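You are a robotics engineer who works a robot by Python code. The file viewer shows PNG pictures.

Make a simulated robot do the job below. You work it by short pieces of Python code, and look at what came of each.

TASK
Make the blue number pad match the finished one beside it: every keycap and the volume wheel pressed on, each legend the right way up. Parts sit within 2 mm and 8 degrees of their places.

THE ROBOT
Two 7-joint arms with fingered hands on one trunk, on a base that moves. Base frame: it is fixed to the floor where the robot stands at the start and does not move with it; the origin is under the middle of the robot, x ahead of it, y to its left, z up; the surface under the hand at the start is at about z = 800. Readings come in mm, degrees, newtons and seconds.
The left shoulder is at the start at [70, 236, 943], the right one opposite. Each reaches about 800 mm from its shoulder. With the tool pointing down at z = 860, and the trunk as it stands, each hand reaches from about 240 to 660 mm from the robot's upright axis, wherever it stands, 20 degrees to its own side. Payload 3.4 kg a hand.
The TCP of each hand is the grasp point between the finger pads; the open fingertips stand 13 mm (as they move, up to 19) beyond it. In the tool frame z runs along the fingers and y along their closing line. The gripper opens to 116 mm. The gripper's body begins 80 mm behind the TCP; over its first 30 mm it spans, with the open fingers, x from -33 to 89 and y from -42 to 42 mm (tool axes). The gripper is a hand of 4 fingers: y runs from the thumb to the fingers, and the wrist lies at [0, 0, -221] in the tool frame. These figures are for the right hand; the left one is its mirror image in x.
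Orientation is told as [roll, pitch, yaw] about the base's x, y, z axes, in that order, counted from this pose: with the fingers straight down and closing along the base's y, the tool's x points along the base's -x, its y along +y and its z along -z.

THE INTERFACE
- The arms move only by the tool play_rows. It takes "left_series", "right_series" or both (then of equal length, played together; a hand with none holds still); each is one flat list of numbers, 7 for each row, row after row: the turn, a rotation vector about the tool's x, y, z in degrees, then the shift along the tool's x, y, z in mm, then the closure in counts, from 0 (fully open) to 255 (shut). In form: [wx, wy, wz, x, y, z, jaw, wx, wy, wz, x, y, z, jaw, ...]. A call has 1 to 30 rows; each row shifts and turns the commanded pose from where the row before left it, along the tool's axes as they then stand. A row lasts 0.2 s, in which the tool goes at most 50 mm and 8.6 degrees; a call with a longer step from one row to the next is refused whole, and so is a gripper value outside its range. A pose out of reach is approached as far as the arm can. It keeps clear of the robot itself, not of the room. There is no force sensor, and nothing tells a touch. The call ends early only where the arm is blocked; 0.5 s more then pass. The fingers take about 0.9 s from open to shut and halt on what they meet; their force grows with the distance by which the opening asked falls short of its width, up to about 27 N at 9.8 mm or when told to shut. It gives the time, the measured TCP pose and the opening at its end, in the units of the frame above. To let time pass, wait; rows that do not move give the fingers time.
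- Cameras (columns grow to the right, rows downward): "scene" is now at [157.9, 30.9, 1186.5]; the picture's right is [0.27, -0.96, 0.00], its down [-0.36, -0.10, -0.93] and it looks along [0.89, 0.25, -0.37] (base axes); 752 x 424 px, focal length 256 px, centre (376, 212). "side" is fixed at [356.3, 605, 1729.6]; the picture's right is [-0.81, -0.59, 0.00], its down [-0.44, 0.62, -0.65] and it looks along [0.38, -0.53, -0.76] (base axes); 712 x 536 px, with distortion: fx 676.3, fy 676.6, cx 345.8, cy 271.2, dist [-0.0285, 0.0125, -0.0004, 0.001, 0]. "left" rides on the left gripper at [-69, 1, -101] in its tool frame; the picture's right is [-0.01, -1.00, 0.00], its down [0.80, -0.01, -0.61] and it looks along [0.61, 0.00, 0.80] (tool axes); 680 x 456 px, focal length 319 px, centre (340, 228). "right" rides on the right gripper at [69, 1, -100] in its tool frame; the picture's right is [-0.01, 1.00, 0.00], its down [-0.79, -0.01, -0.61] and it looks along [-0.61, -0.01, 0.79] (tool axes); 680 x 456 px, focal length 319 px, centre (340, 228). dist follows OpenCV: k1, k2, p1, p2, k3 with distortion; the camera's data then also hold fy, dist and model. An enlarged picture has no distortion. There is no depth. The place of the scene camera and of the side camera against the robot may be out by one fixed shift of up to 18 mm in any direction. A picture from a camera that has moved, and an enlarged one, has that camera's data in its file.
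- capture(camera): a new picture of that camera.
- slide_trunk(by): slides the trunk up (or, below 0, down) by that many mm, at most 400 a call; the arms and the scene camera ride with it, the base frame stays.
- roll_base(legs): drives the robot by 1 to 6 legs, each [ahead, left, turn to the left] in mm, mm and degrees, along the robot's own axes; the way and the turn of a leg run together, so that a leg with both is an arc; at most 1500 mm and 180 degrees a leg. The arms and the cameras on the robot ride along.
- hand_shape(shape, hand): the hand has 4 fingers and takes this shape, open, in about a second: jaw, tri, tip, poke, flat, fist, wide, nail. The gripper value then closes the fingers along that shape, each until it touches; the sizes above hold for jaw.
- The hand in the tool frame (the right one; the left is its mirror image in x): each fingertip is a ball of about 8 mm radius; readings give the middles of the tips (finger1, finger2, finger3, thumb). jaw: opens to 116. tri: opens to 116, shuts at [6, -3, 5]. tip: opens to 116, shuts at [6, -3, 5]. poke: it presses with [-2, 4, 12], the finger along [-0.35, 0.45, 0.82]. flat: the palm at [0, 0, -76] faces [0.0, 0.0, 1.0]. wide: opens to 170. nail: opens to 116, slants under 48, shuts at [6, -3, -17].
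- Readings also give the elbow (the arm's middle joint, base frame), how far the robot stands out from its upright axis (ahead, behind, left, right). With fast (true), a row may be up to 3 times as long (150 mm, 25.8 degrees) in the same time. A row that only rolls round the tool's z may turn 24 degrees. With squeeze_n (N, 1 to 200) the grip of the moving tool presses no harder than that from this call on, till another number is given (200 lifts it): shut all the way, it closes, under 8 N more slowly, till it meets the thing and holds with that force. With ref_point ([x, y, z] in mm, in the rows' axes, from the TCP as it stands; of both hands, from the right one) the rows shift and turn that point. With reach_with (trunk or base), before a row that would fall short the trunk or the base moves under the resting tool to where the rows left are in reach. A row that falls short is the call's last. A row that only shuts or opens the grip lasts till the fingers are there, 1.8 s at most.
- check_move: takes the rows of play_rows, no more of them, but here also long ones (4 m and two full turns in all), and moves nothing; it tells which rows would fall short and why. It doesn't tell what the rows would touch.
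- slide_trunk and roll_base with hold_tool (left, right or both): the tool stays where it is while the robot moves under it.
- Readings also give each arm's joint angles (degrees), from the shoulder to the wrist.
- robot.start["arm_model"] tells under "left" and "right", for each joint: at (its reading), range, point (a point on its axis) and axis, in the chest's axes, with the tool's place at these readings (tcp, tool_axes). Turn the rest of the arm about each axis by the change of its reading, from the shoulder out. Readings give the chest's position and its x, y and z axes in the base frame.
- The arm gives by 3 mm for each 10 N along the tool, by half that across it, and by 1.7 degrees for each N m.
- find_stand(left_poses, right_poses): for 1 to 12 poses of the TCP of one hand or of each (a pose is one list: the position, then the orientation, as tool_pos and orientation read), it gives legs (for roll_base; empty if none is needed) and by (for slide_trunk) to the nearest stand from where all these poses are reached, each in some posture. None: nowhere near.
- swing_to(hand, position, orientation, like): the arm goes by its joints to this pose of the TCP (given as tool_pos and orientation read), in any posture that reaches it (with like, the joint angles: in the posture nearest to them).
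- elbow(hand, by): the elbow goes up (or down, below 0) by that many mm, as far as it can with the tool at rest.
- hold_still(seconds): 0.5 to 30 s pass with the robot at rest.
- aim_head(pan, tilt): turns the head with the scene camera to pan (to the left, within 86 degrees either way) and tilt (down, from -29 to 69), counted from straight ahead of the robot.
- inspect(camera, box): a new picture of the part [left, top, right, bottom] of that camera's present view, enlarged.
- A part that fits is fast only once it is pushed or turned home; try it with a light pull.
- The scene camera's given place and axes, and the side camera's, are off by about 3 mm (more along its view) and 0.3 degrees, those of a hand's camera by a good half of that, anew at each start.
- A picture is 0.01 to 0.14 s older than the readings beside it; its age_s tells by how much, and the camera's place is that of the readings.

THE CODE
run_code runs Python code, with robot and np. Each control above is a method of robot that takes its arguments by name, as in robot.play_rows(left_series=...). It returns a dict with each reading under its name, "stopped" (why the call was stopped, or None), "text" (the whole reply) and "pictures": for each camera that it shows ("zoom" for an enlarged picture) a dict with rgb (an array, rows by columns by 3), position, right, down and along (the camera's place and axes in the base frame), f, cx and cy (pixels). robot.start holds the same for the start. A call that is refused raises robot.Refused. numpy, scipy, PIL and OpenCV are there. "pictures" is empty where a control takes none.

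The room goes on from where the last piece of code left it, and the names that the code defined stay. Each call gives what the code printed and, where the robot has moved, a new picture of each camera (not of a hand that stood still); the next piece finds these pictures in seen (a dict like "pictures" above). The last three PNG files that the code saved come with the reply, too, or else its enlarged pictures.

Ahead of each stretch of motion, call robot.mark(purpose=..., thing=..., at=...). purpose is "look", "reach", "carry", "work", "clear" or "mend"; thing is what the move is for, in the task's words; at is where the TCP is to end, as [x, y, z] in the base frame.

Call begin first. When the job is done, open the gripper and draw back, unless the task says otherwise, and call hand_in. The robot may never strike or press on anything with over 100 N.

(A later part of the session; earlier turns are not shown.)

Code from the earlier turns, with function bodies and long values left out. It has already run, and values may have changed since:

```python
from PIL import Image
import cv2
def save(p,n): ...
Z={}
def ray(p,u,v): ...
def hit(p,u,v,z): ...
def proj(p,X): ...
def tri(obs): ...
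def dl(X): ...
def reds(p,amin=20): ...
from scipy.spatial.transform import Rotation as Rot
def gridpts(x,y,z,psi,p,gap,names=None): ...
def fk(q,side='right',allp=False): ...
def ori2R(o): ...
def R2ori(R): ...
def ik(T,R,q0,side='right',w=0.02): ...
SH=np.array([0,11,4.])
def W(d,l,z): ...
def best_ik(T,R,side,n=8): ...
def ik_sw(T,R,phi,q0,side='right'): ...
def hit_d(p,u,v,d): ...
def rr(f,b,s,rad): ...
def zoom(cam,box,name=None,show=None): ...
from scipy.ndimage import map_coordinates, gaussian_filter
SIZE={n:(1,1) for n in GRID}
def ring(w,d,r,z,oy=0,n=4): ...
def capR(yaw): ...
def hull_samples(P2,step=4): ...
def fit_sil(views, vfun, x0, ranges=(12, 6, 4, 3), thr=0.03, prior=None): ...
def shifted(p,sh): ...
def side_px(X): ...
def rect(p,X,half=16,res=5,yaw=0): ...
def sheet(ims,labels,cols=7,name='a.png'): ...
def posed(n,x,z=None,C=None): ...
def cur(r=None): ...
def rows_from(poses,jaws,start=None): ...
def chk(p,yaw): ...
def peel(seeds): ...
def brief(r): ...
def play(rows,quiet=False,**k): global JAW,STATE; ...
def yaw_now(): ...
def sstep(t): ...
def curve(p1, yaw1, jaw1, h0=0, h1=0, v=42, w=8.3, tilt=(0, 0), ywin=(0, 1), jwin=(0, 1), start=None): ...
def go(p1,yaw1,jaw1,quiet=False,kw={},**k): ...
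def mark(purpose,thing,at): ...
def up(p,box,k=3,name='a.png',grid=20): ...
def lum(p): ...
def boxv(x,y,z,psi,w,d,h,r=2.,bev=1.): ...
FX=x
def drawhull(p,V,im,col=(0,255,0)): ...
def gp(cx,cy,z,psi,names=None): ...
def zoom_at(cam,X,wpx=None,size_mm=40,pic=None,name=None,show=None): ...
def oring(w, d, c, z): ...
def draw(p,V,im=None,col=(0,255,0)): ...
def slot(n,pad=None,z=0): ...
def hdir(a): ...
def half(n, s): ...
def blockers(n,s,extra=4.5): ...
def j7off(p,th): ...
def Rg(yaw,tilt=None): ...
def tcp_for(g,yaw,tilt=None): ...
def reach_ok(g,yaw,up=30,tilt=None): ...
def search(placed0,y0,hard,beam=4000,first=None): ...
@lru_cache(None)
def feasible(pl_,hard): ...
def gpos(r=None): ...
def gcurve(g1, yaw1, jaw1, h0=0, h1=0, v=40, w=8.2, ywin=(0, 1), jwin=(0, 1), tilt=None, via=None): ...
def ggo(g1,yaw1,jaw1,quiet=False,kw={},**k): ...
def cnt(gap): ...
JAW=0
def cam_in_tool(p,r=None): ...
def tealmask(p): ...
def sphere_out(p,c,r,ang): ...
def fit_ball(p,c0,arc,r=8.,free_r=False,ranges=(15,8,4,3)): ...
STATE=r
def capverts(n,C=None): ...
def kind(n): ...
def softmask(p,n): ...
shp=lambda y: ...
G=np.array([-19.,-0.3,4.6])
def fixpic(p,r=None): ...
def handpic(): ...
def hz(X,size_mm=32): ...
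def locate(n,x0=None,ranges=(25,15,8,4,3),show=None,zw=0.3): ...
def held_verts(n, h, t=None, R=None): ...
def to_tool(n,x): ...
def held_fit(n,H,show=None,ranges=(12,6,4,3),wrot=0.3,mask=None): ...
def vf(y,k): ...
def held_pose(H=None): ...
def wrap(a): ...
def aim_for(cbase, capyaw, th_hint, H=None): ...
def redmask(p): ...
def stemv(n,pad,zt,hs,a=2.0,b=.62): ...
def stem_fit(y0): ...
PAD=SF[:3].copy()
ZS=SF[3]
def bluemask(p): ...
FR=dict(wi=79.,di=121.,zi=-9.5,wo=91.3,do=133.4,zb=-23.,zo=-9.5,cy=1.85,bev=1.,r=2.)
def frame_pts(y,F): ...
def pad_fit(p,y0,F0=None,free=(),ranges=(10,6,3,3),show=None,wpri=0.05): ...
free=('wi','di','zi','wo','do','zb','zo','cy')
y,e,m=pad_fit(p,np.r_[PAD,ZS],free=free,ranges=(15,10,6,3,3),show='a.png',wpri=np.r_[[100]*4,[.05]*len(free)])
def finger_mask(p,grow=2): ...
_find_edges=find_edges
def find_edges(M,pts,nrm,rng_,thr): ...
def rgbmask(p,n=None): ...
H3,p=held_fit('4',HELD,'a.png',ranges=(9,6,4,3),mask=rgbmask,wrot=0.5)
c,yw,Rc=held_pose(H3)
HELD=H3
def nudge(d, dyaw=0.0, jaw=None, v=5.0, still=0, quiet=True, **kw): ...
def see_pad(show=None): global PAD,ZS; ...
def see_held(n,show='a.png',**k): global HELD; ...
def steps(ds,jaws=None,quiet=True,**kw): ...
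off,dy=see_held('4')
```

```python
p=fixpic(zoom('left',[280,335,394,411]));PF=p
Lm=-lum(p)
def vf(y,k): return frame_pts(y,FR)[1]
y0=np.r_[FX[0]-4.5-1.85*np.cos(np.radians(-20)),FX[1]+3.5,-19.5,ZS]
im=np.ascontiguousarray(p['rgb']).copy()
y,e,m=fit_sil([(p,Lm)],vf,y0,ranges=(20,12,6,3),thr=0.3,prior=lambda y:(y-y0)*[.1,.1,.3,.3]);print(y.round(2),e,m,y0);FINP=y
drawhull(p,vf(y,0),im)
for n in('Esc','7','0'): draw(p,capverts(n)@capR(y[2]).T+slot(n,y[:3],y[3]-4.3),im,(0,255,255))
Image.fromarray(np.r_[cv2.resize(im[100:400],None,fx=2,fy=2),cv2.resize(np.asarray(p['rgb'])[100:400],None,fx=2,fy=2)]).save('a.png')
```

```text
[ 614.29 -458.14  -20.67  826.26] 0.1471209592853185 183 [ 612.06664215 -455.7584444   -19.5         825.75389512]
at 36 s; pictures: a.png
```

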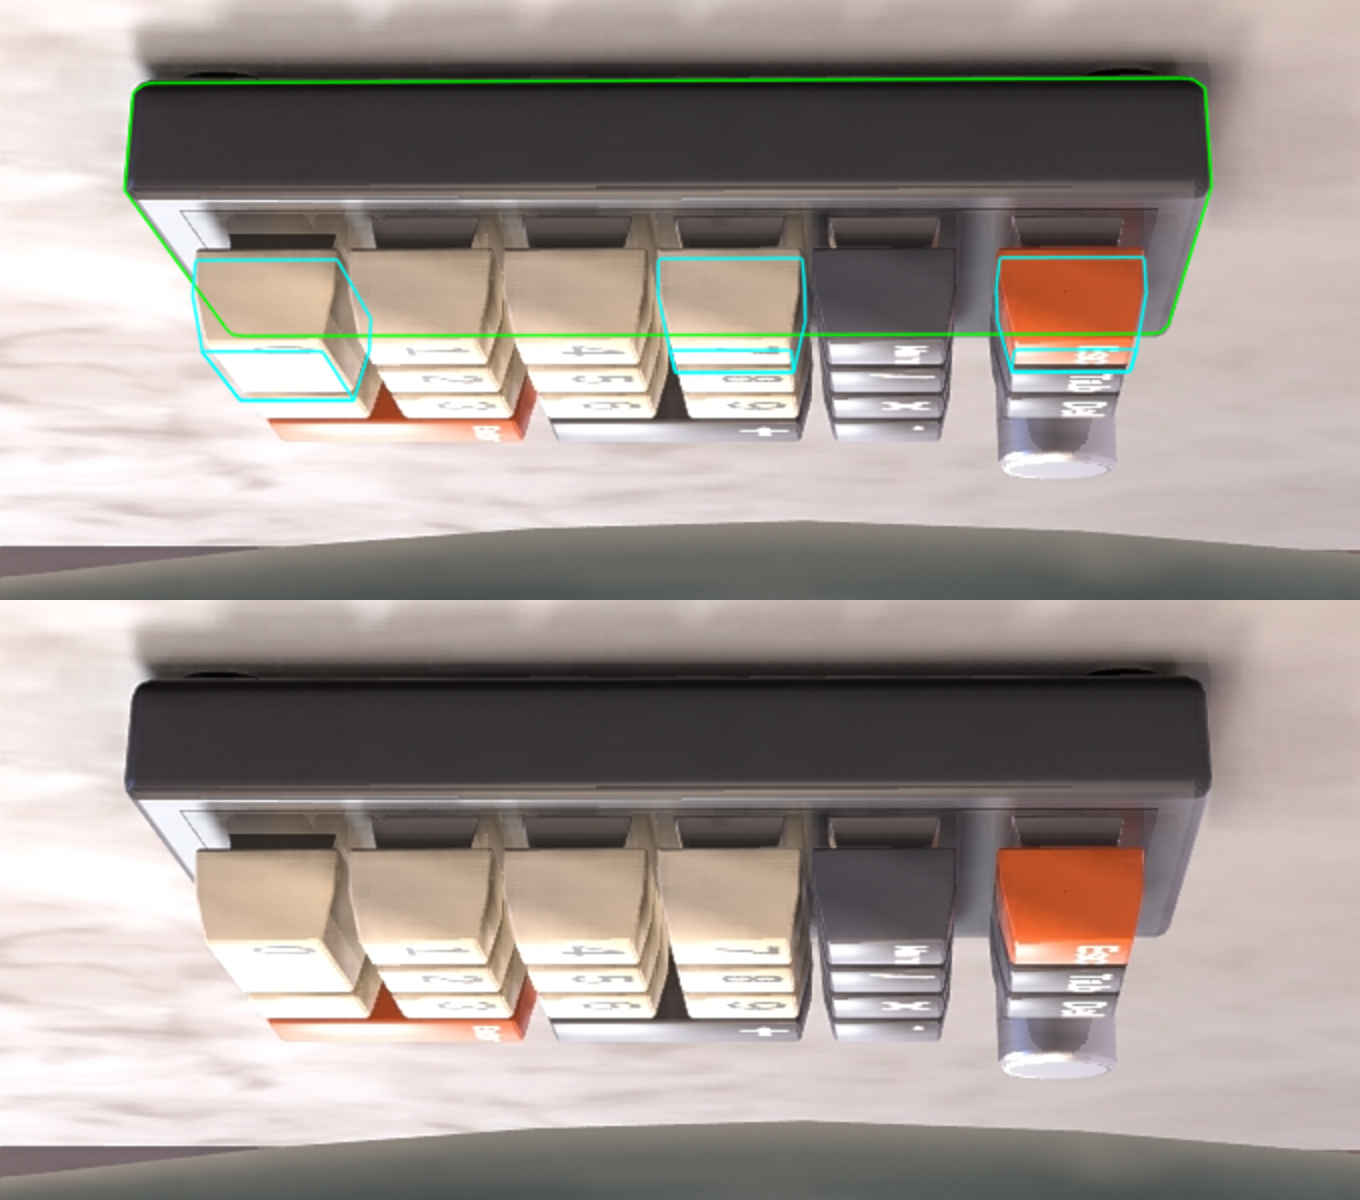

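```python
SEAT=-5.35
steps([[0.1,0.3,-1.25],[0,0,-1.25]])
see_pad();off,dy=see_held('4');brief(STATE)
p=hz(gpos()-[0,0,8],60);save(p,'b.png')
```

```text
pad [799.15 -63.27 -23.09 826.3 ] res 0.13 466
held shift [-0.23 -0.59  0.12] rot [-2.9  2.1 -0. ] res 0.14 164 | base-pinch [ -0.65  -0.61 -11.38]
cap-stem top [ 0.07 -0.28 -4.42] yaw err 0.35 tilt [1.  3.9] gap 7.5 tips y [13.7, 6.2, -6.4, -12.9]
t 36.7 pos [795.4, -48.2, 843.3] ori [0.0, 17.3, 66.7] gap 7.5 stop None 
  tips [[-18.9, 13.7, 5.2], [19.5, 6.2, 4.9], [18.9, -6.4, 4.3], [-19.0, -12.9, 4.1]] q [109.4, 76.9, -118.9, 94.4, -75.0, 66.3, 48.9]
at 37 s; pictures: scene, side, a.png, b.png
```

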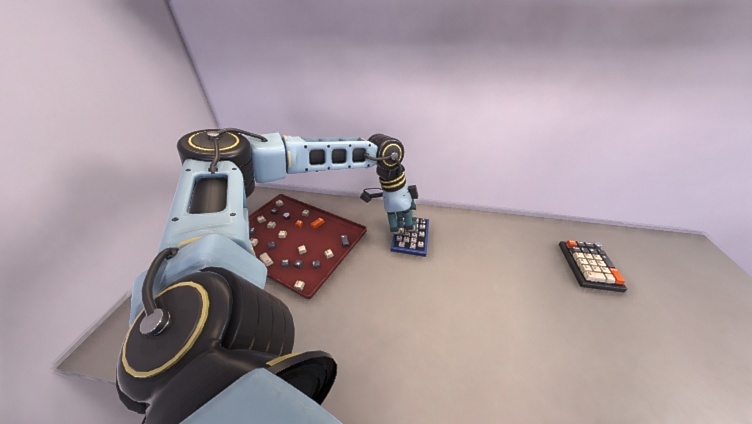

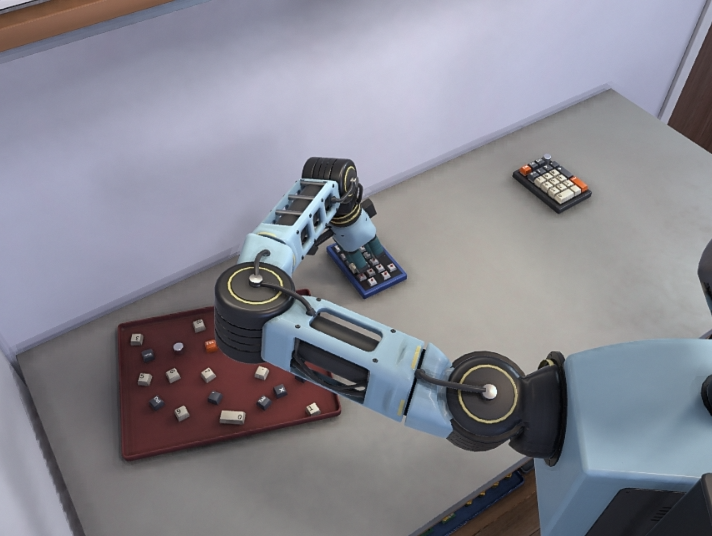

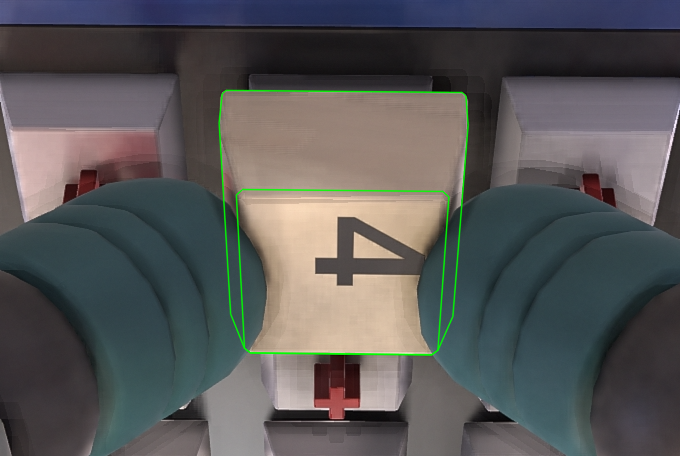

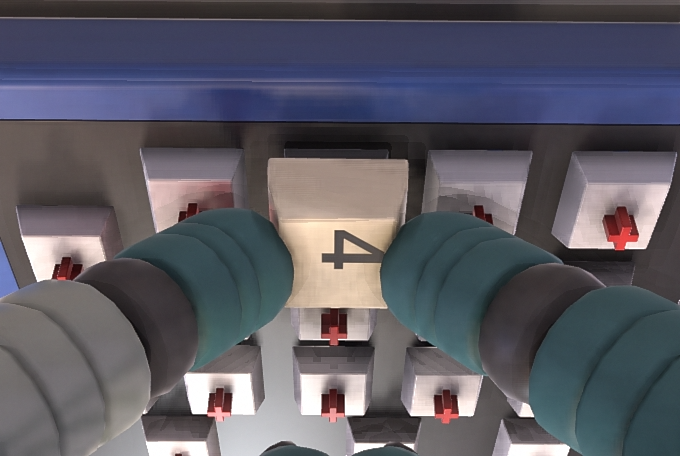

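```python
steps([[0,0,-1.5],[0,0,-1.5]])
see_pad();off,dy=see_held('4');brief(STATE)
p=hz(gpos()-[0,0,8],60);save(p,'b.png')
```

```text
pad [798.83 -63.32 -22.96 824.95] res 0.12 461
held shift [-0.16 -0.6  -0.32] rot [-2.7  1.  -0.1] res 0.16 159 | base-pinch [ -0.8   -1.14 -11.71]
cap-stem top [ 0.09 -0.5  -5.51] yaw err 0.22 tilt [2.  6.3] gap 6.2 tips y [12.8, 5.1, -6.4, -12.9]
t 37.7 pos [795.2, -48.0, 841.1] ori [0.1, 17.0, 66.8] gap 6.2 stop None 
  tips [[-19.1, 12.8, 4.9], [18.8, 5.1, 3.9], [18.9, -6.4, 4.3], [-19.0, -12.9, 4.1]] q [111.2, 76.2, -121.8, 93.9, -74.3, 65.3, 48.5]
at 38 s; pictures: scene, side, a.png, b.png
```

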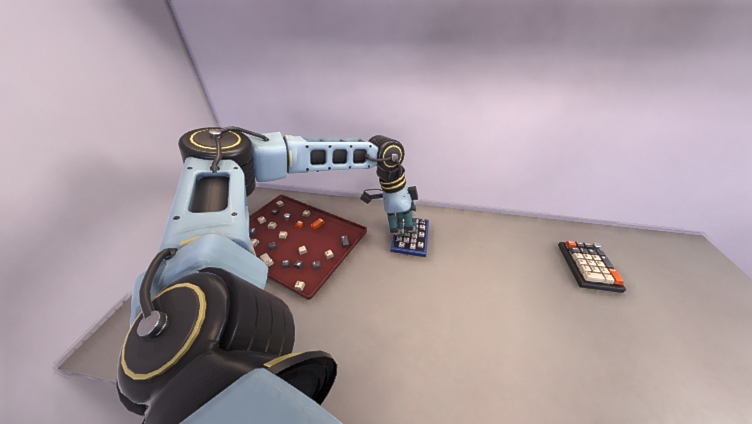

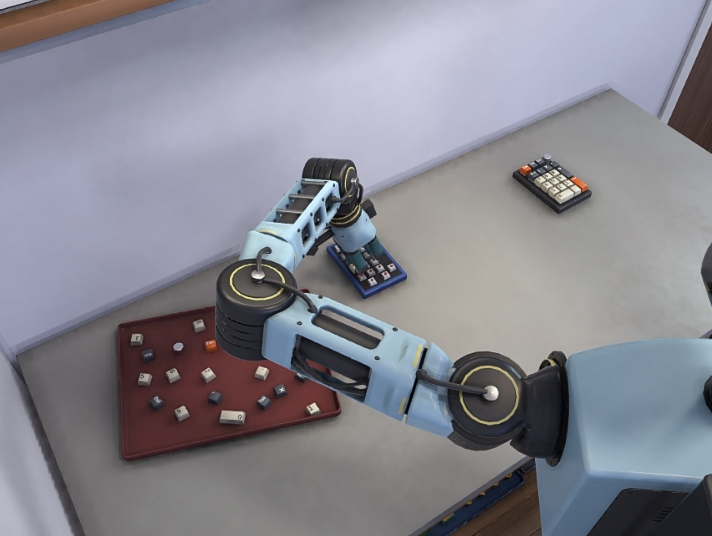

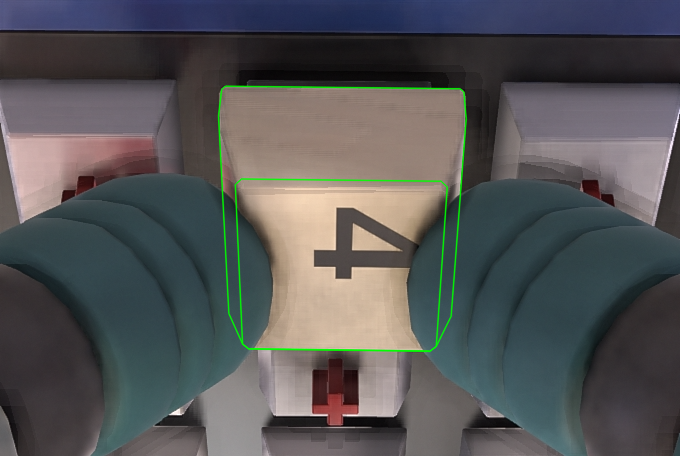

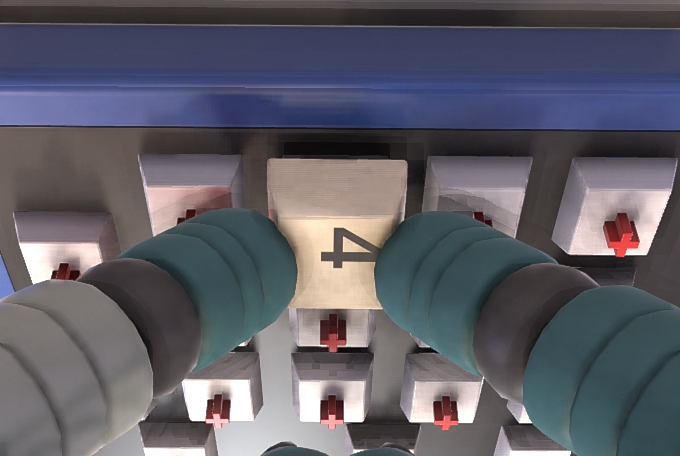

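```python
def seat_fit(n,p=None,show=None,z0=SEAT,x0=None,ranges=(14,9,5,3),quiet=False):
    # level cap near its stem: offset from the stem top and yaw error
    c=slot(n,z=ZS+z0);p=p or hz(c+[0,0,5],34 if SIZE.get(n,(1,1))==(1,1) else 52)
    vf=lambda y,k:capverts(n)@capR(PAD[2]+y[3]).T+c+y[:3]
    y,e,m=fit_sil([(p,rgbmask(p))],vf,np.zeros(4) if x0 is None else x0,ranges=ranges,prior=lambda y:y*[.3,.3,.3,.3])
    if not quiet: print(n,'seat: xy',y[:2].round(2),'z-stem top',round(y[2]+z0,2),'yaw',round(y[3],1),'res',round(e,2),m)
    if show: Image.fromarray(draw(p,vf(y,0))).save(show)
    return y,p
seat_fit('4');g0=gpos()[2]-ZS
steps([[0,0,2],[0,0,2],[0,0,2]],squeeze_n=2)
see_pad();print('hand rose',gpos()[2]-ZS-g0);seat_fit('4',show='a.png',ranges=(25,14,9,5,3));brief(STATE)
```

```text
4 seat: xy [0.44 0.52] z-stem top -4.91 yaw -0.2 res 0.3 157
pad [799.47 -62.21 -22.98 824.58] res 0.13 469
hand rose 2.372422955781076
4 seat: xy [0.03 0.59] z-stem top -3.12 yaw -0.6 res 0.25 169
t 39.0 pos [795.6, -46.9, 843.1] ori [0.2, 17.0, 66.8] gap 6.2 stop None 
  tips [[-19.4, 13.8, 5.1], [18.6, 6.6, 4.3], [18.9, -6.4, 4.3], [-18.6, -12.6, 5.3]] q [111.6, 76.5, -121.5, 94.5, -74.6, 65.9, 48.9]
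at 39 s; pictures: scene, side, a.png
```

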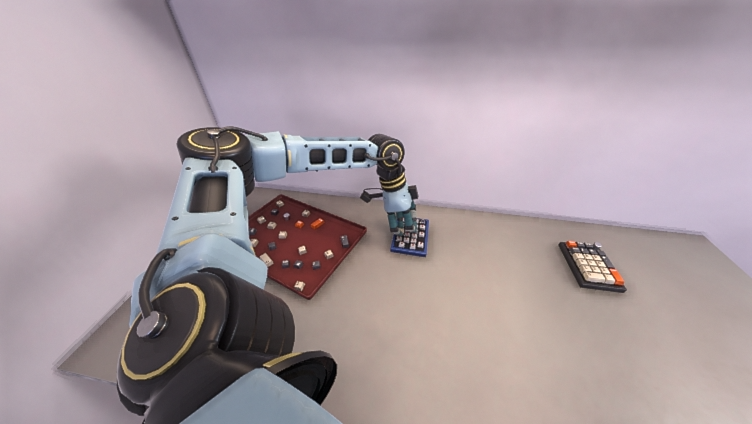

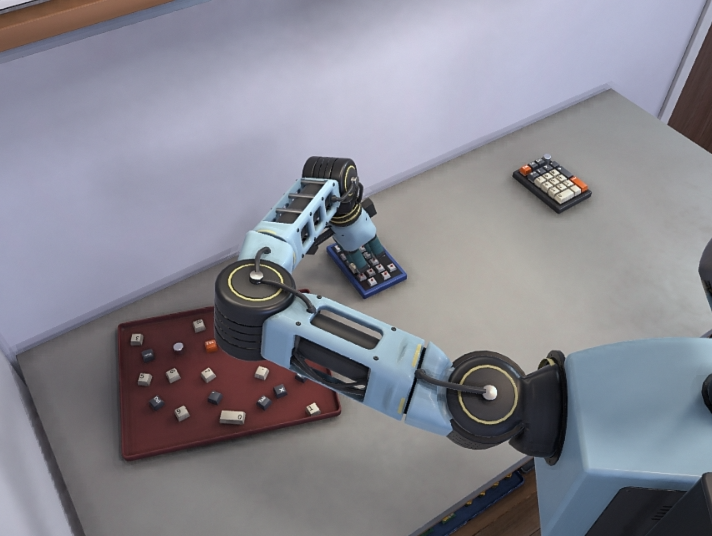

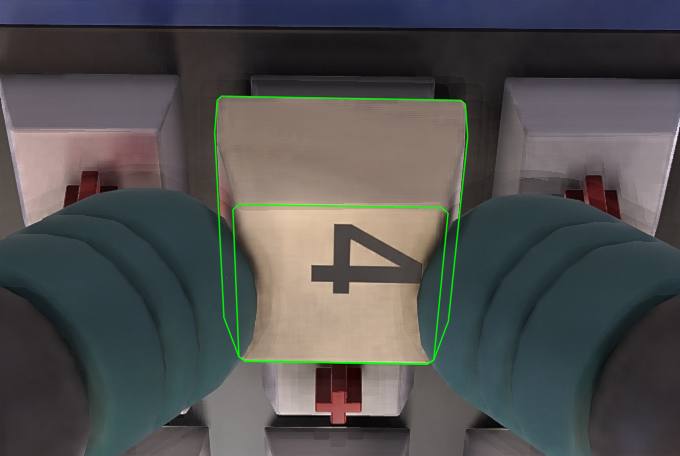

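```python
mark('work','keycap 4',cur()[0]+[0,0,4])
steps([[0,0,-0.8],[0,0,0],[0,0,5],[0,0,5]],jaws=[JAW,cnt(19),cnt(19),cnt(19)],squeeze_n=5)
see_pad();y,p=seat_fit('4',show='a.png',ranges=(20,14,9,5,3));print('pinch above stem top',gpos()-slot('4',z=ZS));brief(STATE)
```

```text
pad [799.22 -64.33 -23.1  824.82] res 0.13 485
4 seat: xy [ 0.07 -0.04] z-stem top -5.88 yaw 0.1 res 0.36 250
pinch above stem top [ 1.03219464  0.12070739 17.86730233]
t 40.9 pos [795.8, -49.5, 852.7] ori [0.2, 17.2, 66.7] gap 20.0 stop None 
  tips [[-18.9, 18.6, 5.9], [19.2, 18.8, 4.8], [19.0, -17.2, 4.4], [-18.4, -17.9, 3.9]] q [112.3, 76.6, -120.7, 94.5, -74.4, 67.4, 49.2]
at 41 s; pictures: scene, left, side, a.png
```

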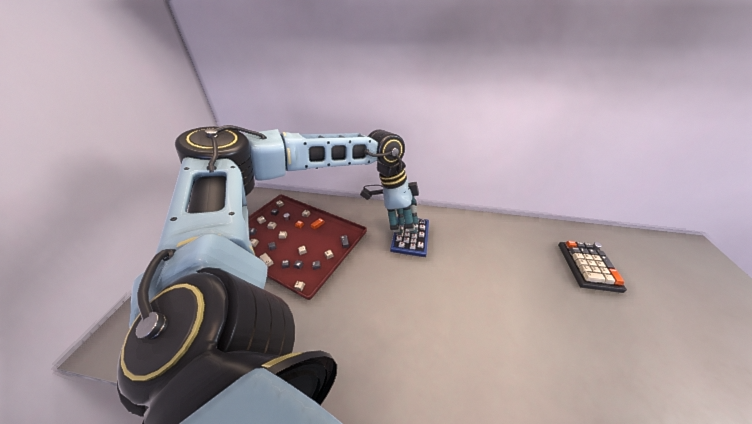

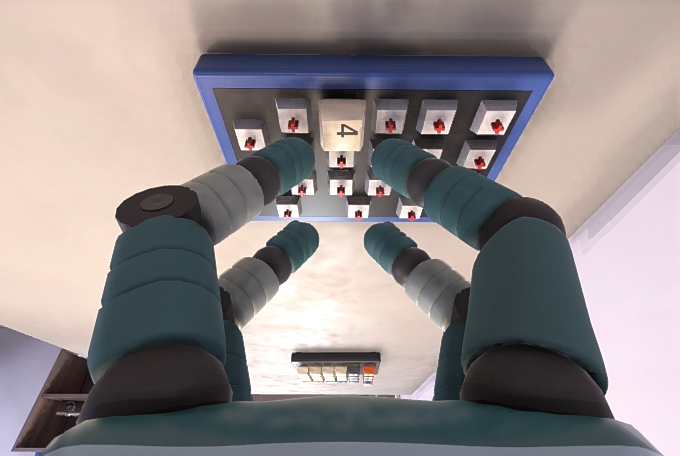

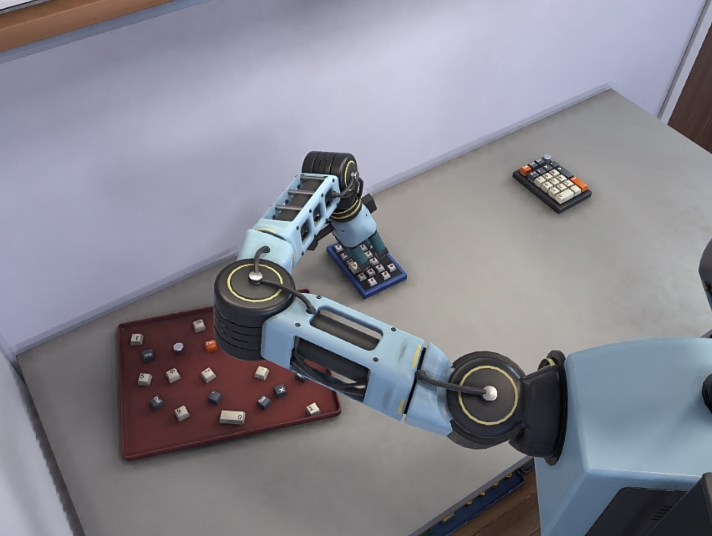

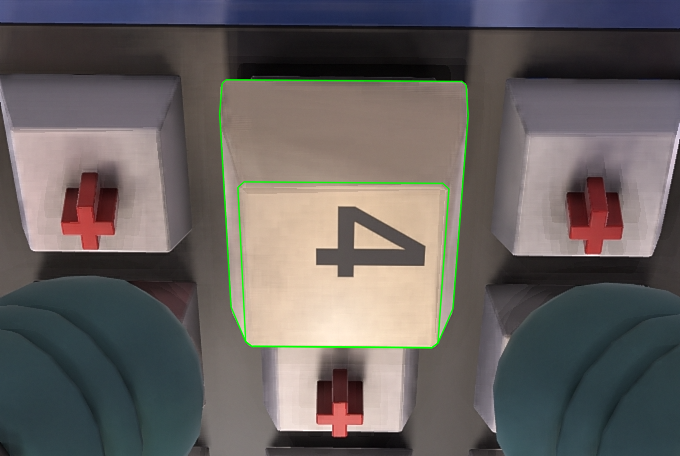

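```python
def rel(n): return gpos()-slot(n,z=ZS)
d=rel('4');cmd=d[2]
steps([[0,0,0],[-d[0],-d[1],-4],[0,0,-2.5],[0,0,-2]],jaws=[255]*4);cmd-=8.5
see_pad();print('cmd',cmd,'rel',rel('4').round(2));brief(STATE)
p=hz(gpos()-[0,0,10],50);save(p,'a.png')
steps([[0,0,-2],[0,0,-1.5]]);cmd-=3.5
see_pad();print('cmd',cmd,'rel',rel('4').round(2));brief(STATE)
p=hz(gpos()-[0,0,10],50);save(p,'b.png');y,p=seat_fit('4',show='c.png')
```

```text
pad [798.77 -63.5  -23.08 824.9 ] res 0.11 478
cmd 9.367302331375754 rel [-5.800e-01  1.000e-02  1.424e+01]
t 42.8 pos [793.7, -48.8, 849.1] ori [0.0, 17.0, 66.7] gap 0.0 stop None 
  tips [[-19.3, 5.4, 4.3], [18.7, 5.9, 5.6], [19.0, -5.7, 5.6], [-19.0, -6.9, 3.6]] q [111.6, 76.4, -120.8, 94.4, -74.6, 66.6, 49.2]
pad [798.89 -63.54 -23.11 824.95] res 0.11 481
cmd 5.867302331375754 rel [-0.99 -0.   14.09]
t 43.5 pos [793.4, -48.9, 848.9] ori [-0.1, 16.7, 66.7] gap 0.0 stop None 
  tips [[-18.7, 4.2, 4.1], [18.7, 5.9, 5.6], [19.0, -5.7, 5.6], [-18.0, -8.0, 4.8]] q [111.4, 76.1, -120.8, 94.2, -74.7, 66.6, 49.4]
4 seat: xy [-0.13  0.74] z-stem top -4.39 yaw -5.7 res 0.46 129
at 44 s; pictures: scene, left, side, a.png, b.png, c.png
```

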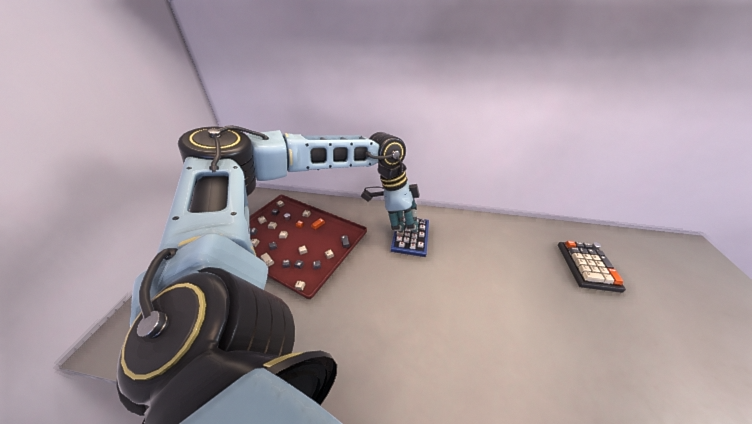

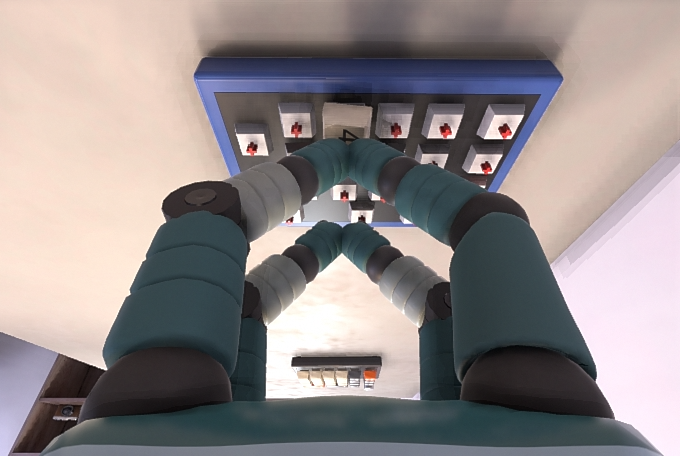

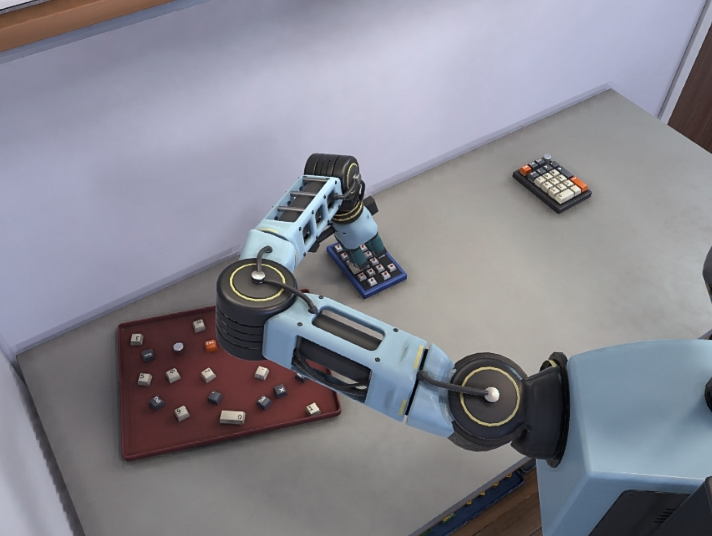

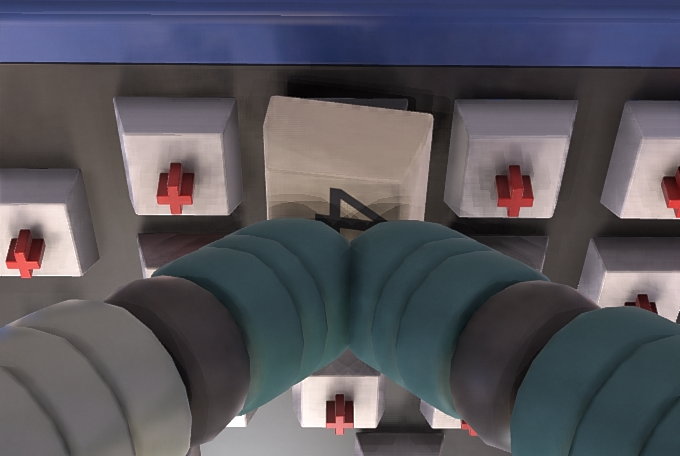

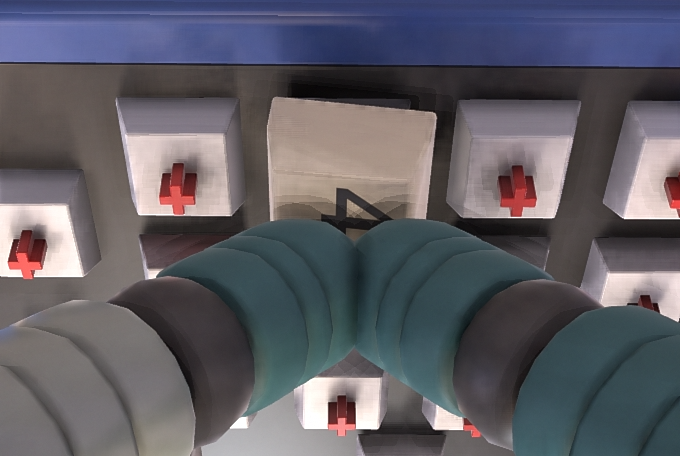

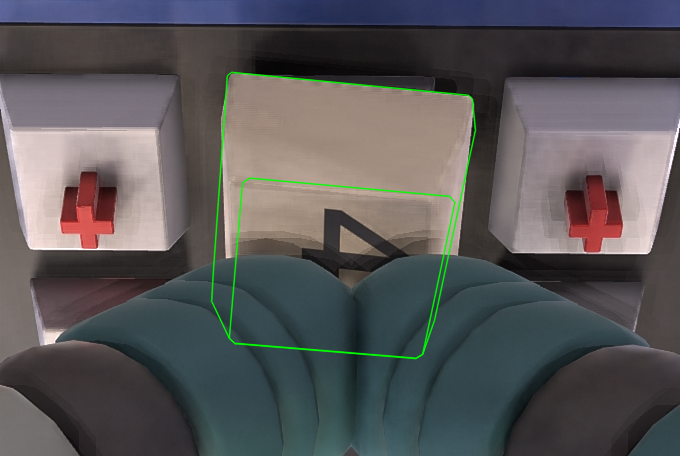

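```python
mark('clear','keycap 4',cur()[0]+[0,0,10])
steps([[0,0,6],[0,0,6],[0,0,6]]);cmd+=18
see_pad();print('cmd',cmd,'rel',rel('4').round(2));brief(STATE)
y,p=seat_fit('4',show='a.png')
sc=robot.capture(camera='scene')['pictures']['scene'];c=proj(sc,slot('4',z=830)-SH)
zoom('scene',[c[0]-35,c[1]-22,c[0]+35,c[1]+17],'sx','b.png')
sd=robot.capture(camera='side')['pictures']['side'];c=proj(sd,slot('4',z=835)-SH)
zoom('side',[c[0]-30,c[1]-22,c[0]+30,c[1]+23],'sy','c.png')
```

```text
pad [799.47 -63.39 -23.11 824.54] res 0.09 494
cmd 23.867302331375754 rel [-0.61 -0.21 24.28]
t 44.7 pos [794.4, -48.9, 858.8] ori [0.1, 17.1, 66.7] gap 0.0 stop None 
  tips [[-19.3, 4.8, 5.6], [18.7, 5.9, 5.6], [19.0, -5.7, 5.6], [-17.8, -6.7, 5.0]] q [112.5, 76.9, -119.7, 94.9, -74.7, 68.5, 49.7]
4 seat: xy [-0.25 -0.12] z-stem top -5.93 yaw 0.1 res 0.21 216
at 45 s; pictures: scene, left, side, a.png, b.png, c.png
```

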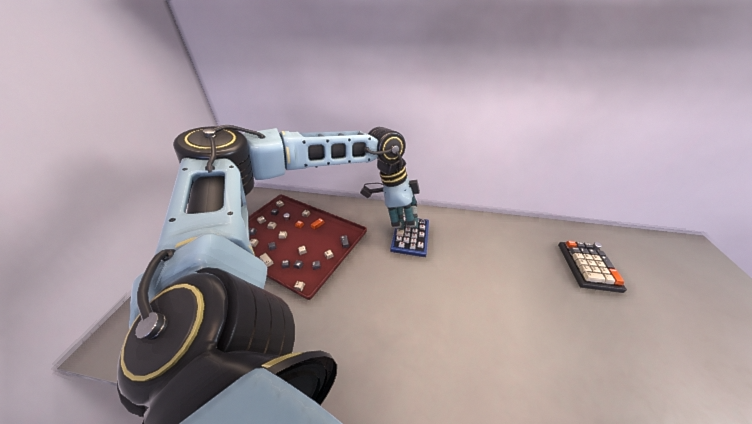

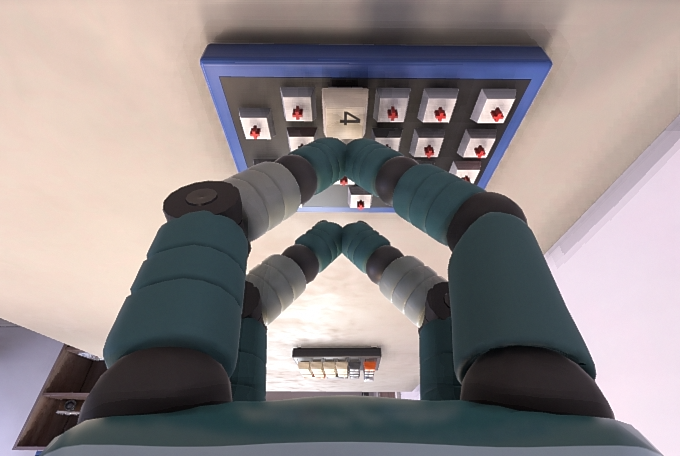

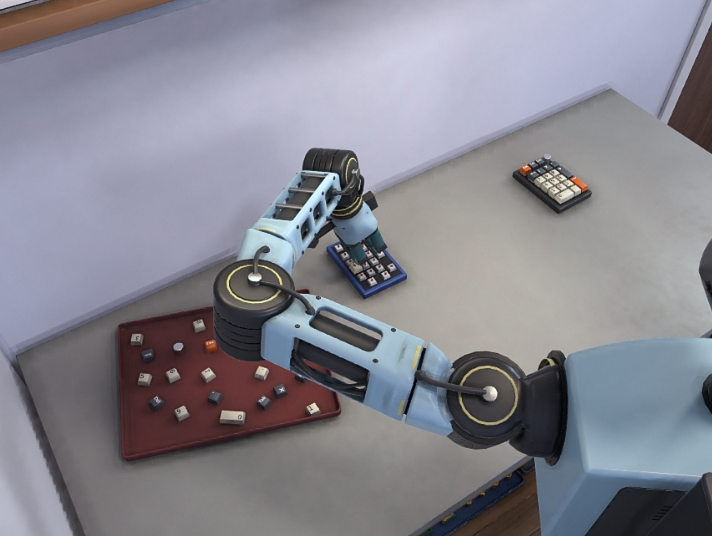

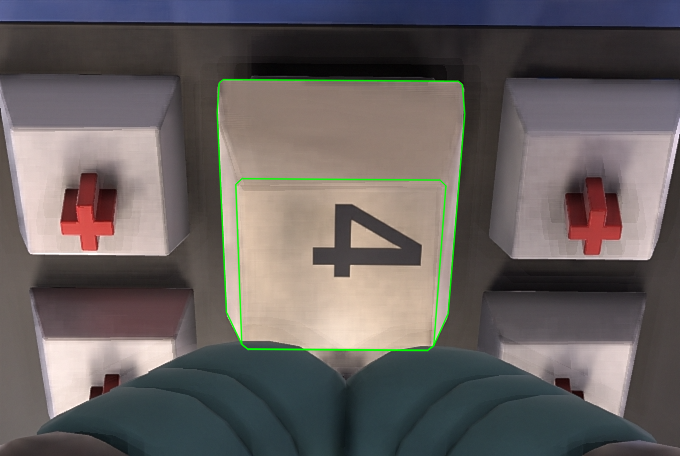

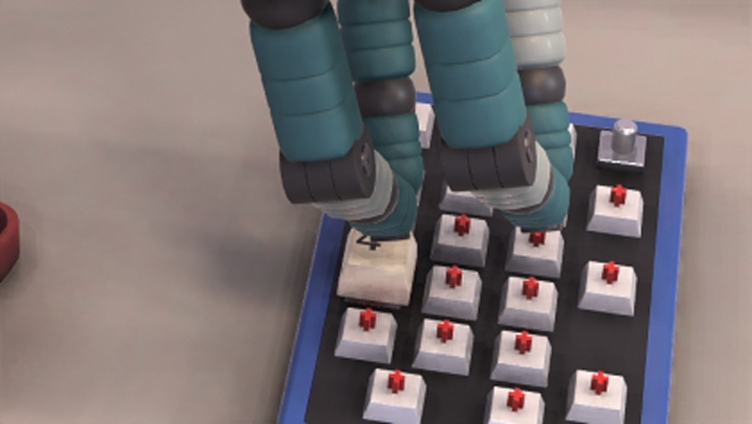

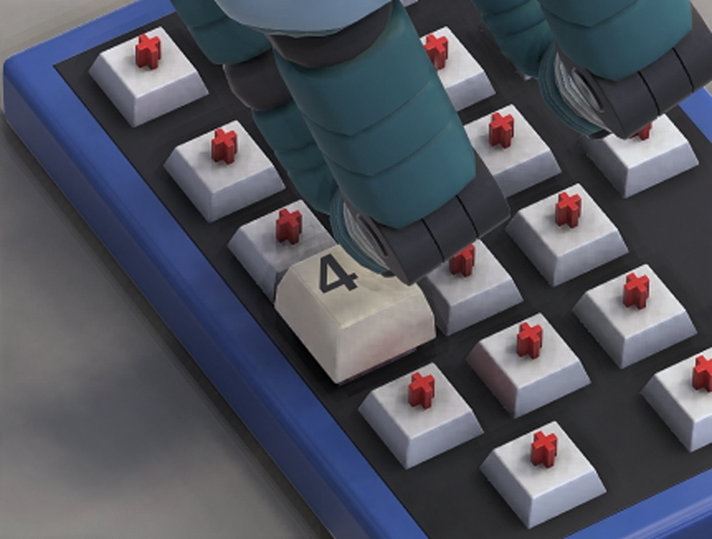

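```python
t,R=cur()
p=hz(t+R@[19,0,9],28);im=np.ascontiguousarray(p['rgb']).copy()
for i,arc in [(1,(-100,-35)),(2,(215,280))]:
    c=t+R@STATE['left_fingertips'][i];cv2.polylines(im,[(sphere_out(p,c,7.75,np.linspace(0,6.3,80))*16).astype(np.int32)],True,(255,255,0),1,cv2.LINE_AA,4)
    sg=np.sign(STATE['left_fingertips'][i][1])
    for o in (0,2,4): cv2.circle(im,tuple((proj(p,c+R@[-6,sg*o,8.6])*16).astype(int).tolist()),24,(255,0,0),-1,cv2.LINE_AA,4)
Image.fromarray(cv2.resize(im,None,fx=2,fy=2,interpolation=cv2.INTER_CUBIC)).save('a.png')
pp=shifted(Z['sx'],np.array([0.4,13.3,2.75]))
y,e,m=pad_fit(pp,np.r_[PAD,ZS],ranges=(16,10,6,3),wpri=np.array([.05,.05,1,.05]));print(y,e,m)
pp=shifted(pp,np.r_[PAD[:2]-y[:2],ZS-y[3]]);im=np.ascontiguousarray(pp['rgb']).copy()
for i in (0,1):
    c=t+R@STATE['left_fingertips'][i];cv2.polylines(im,[(sphere_out(pp,c,7.75,np.linspace(0,6.3,80))*16).astype(np.int32)],True,(255,255,0),1,cv2.LINE_AA,4)
    for xx in(-6,6): cv2.circle(im,tuple((proj(pp,c+R@[xx,2,8.6])*16).astype(int).tolist()),16,(255,0,0),-1,cv2.LINE_AA,4)
Image.fromarray(cv2.resize(im[140:320,310:610],None,fx=4,fy=4,interpolation=cv2.INTER_CUBIC)).save('b.png')
```

```text
[799.57862181 -62.53736565 -23.08249886 822.64530855] 0.14252868265542168 305
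at 45 s; pictures: a.png, b.png
```

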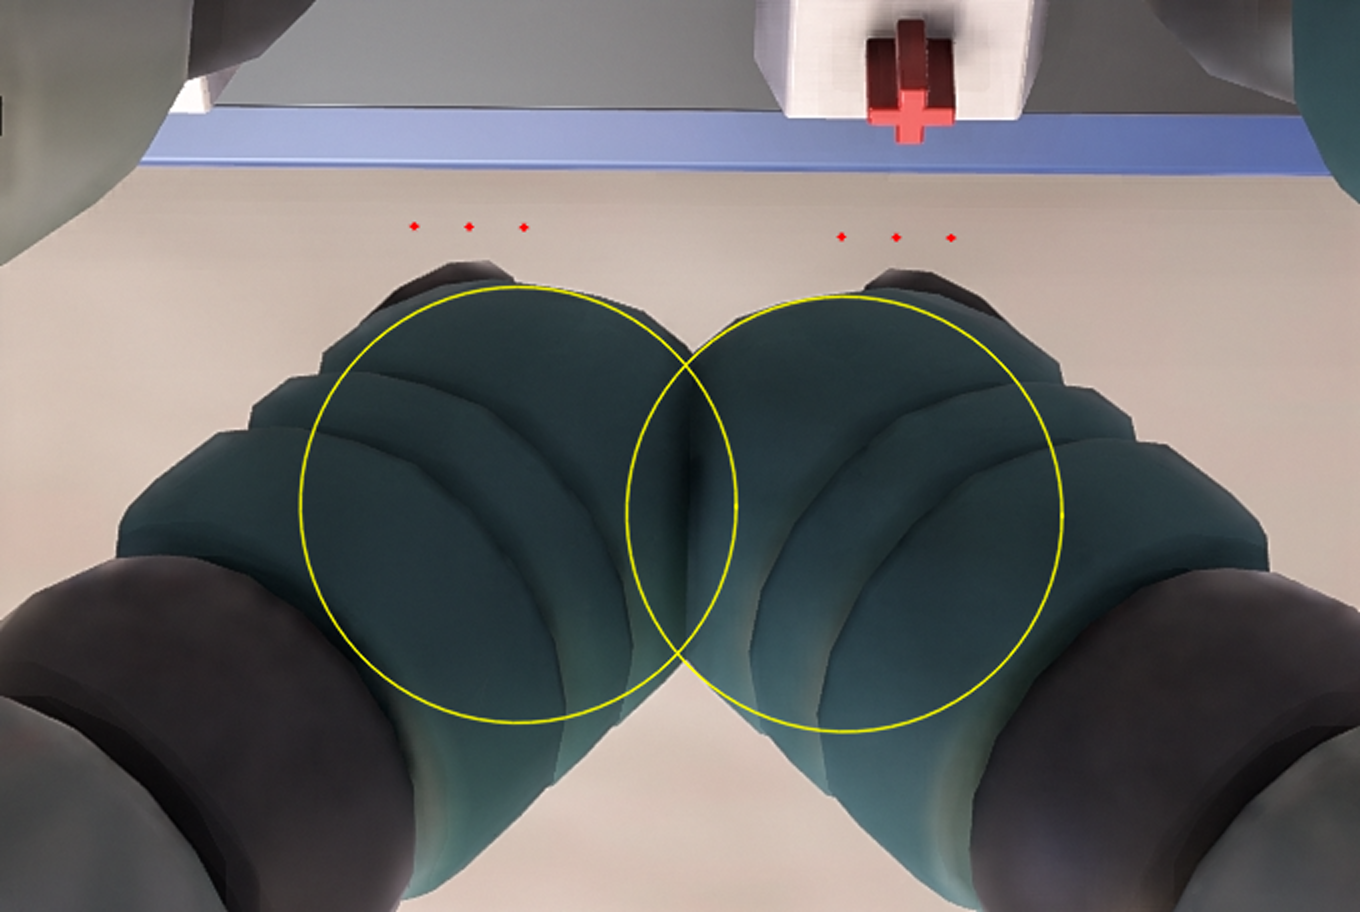

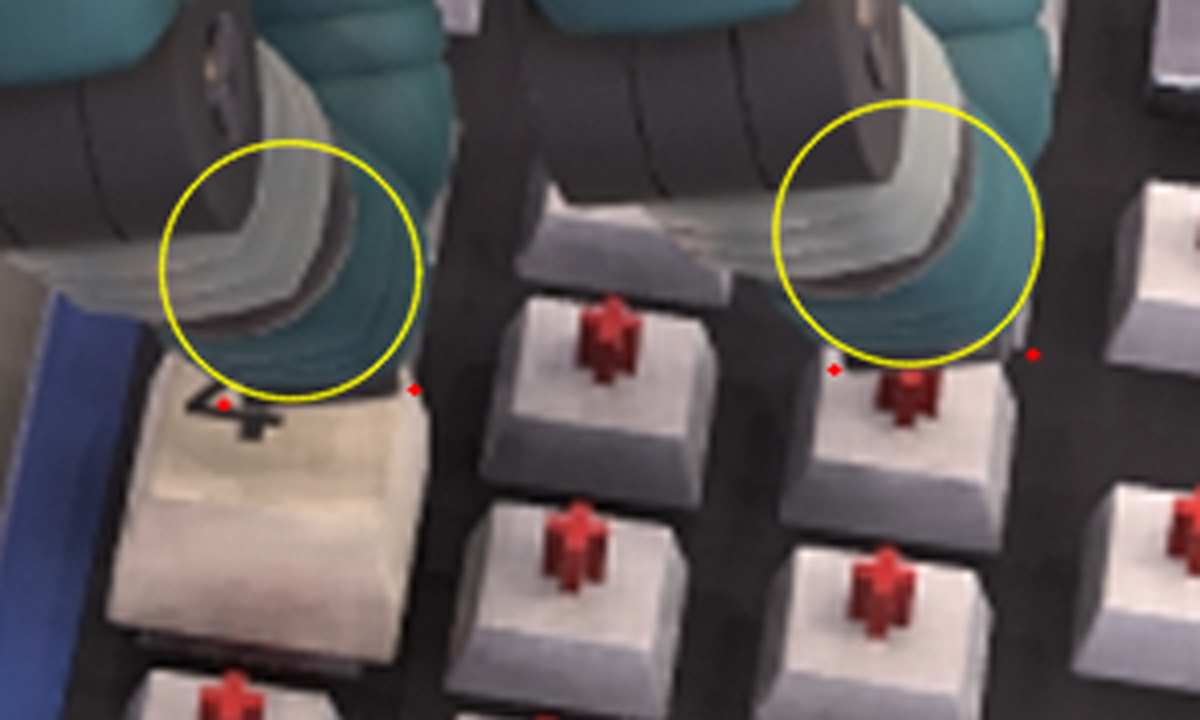

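```python
th=yaw_now();ty=hdir(th+90);tx=-hdir(th)
tgt=-7.1*ty+2.4*tx;d=rel('4')
mark('work','keycap 4',tcp_for(slot('4',z=ZS+14)+tgt,th))
steps([[tgt[0]-d[0],tgt[1]-d[1],-4],[0,0,-4],[0,0,-3.5],[0,0,-3]]);cmd-=14.5
see_pad();d=rel('4');print('cmd',cmd,'rel',d@tx,d@ty,d[2]);brief(STATE)
y,p=seat_fit('4',show='a.png')
```

```text
pad [799.12 -62.99 -22.91 825.42] res 0.12 487
cmd 9.367302331375754 rel 2.100288807904323 -7.244412294911738 14.822105358446379
t 45.8 pos [800.4, -53.1, 850.2] ori [0.1, 17.0, 66.8] gap 0.0 stop None 
  tips [[-18.2, 4.3, 4.2], [18.7, 5.9, 5.6], [19.0, -5.7, 5.6], [-17.8, -6.7, 5.0]] q [110.4, 75.0, -119.8, 92.0, -73.7, 66.7, 48.0]
4 seat: xy [ 0.06 -0.3 ] z-stem top -5.76 yaw 0.2 res 0.38 180
at 46 s; pictures: scene, left, side, a.png
```

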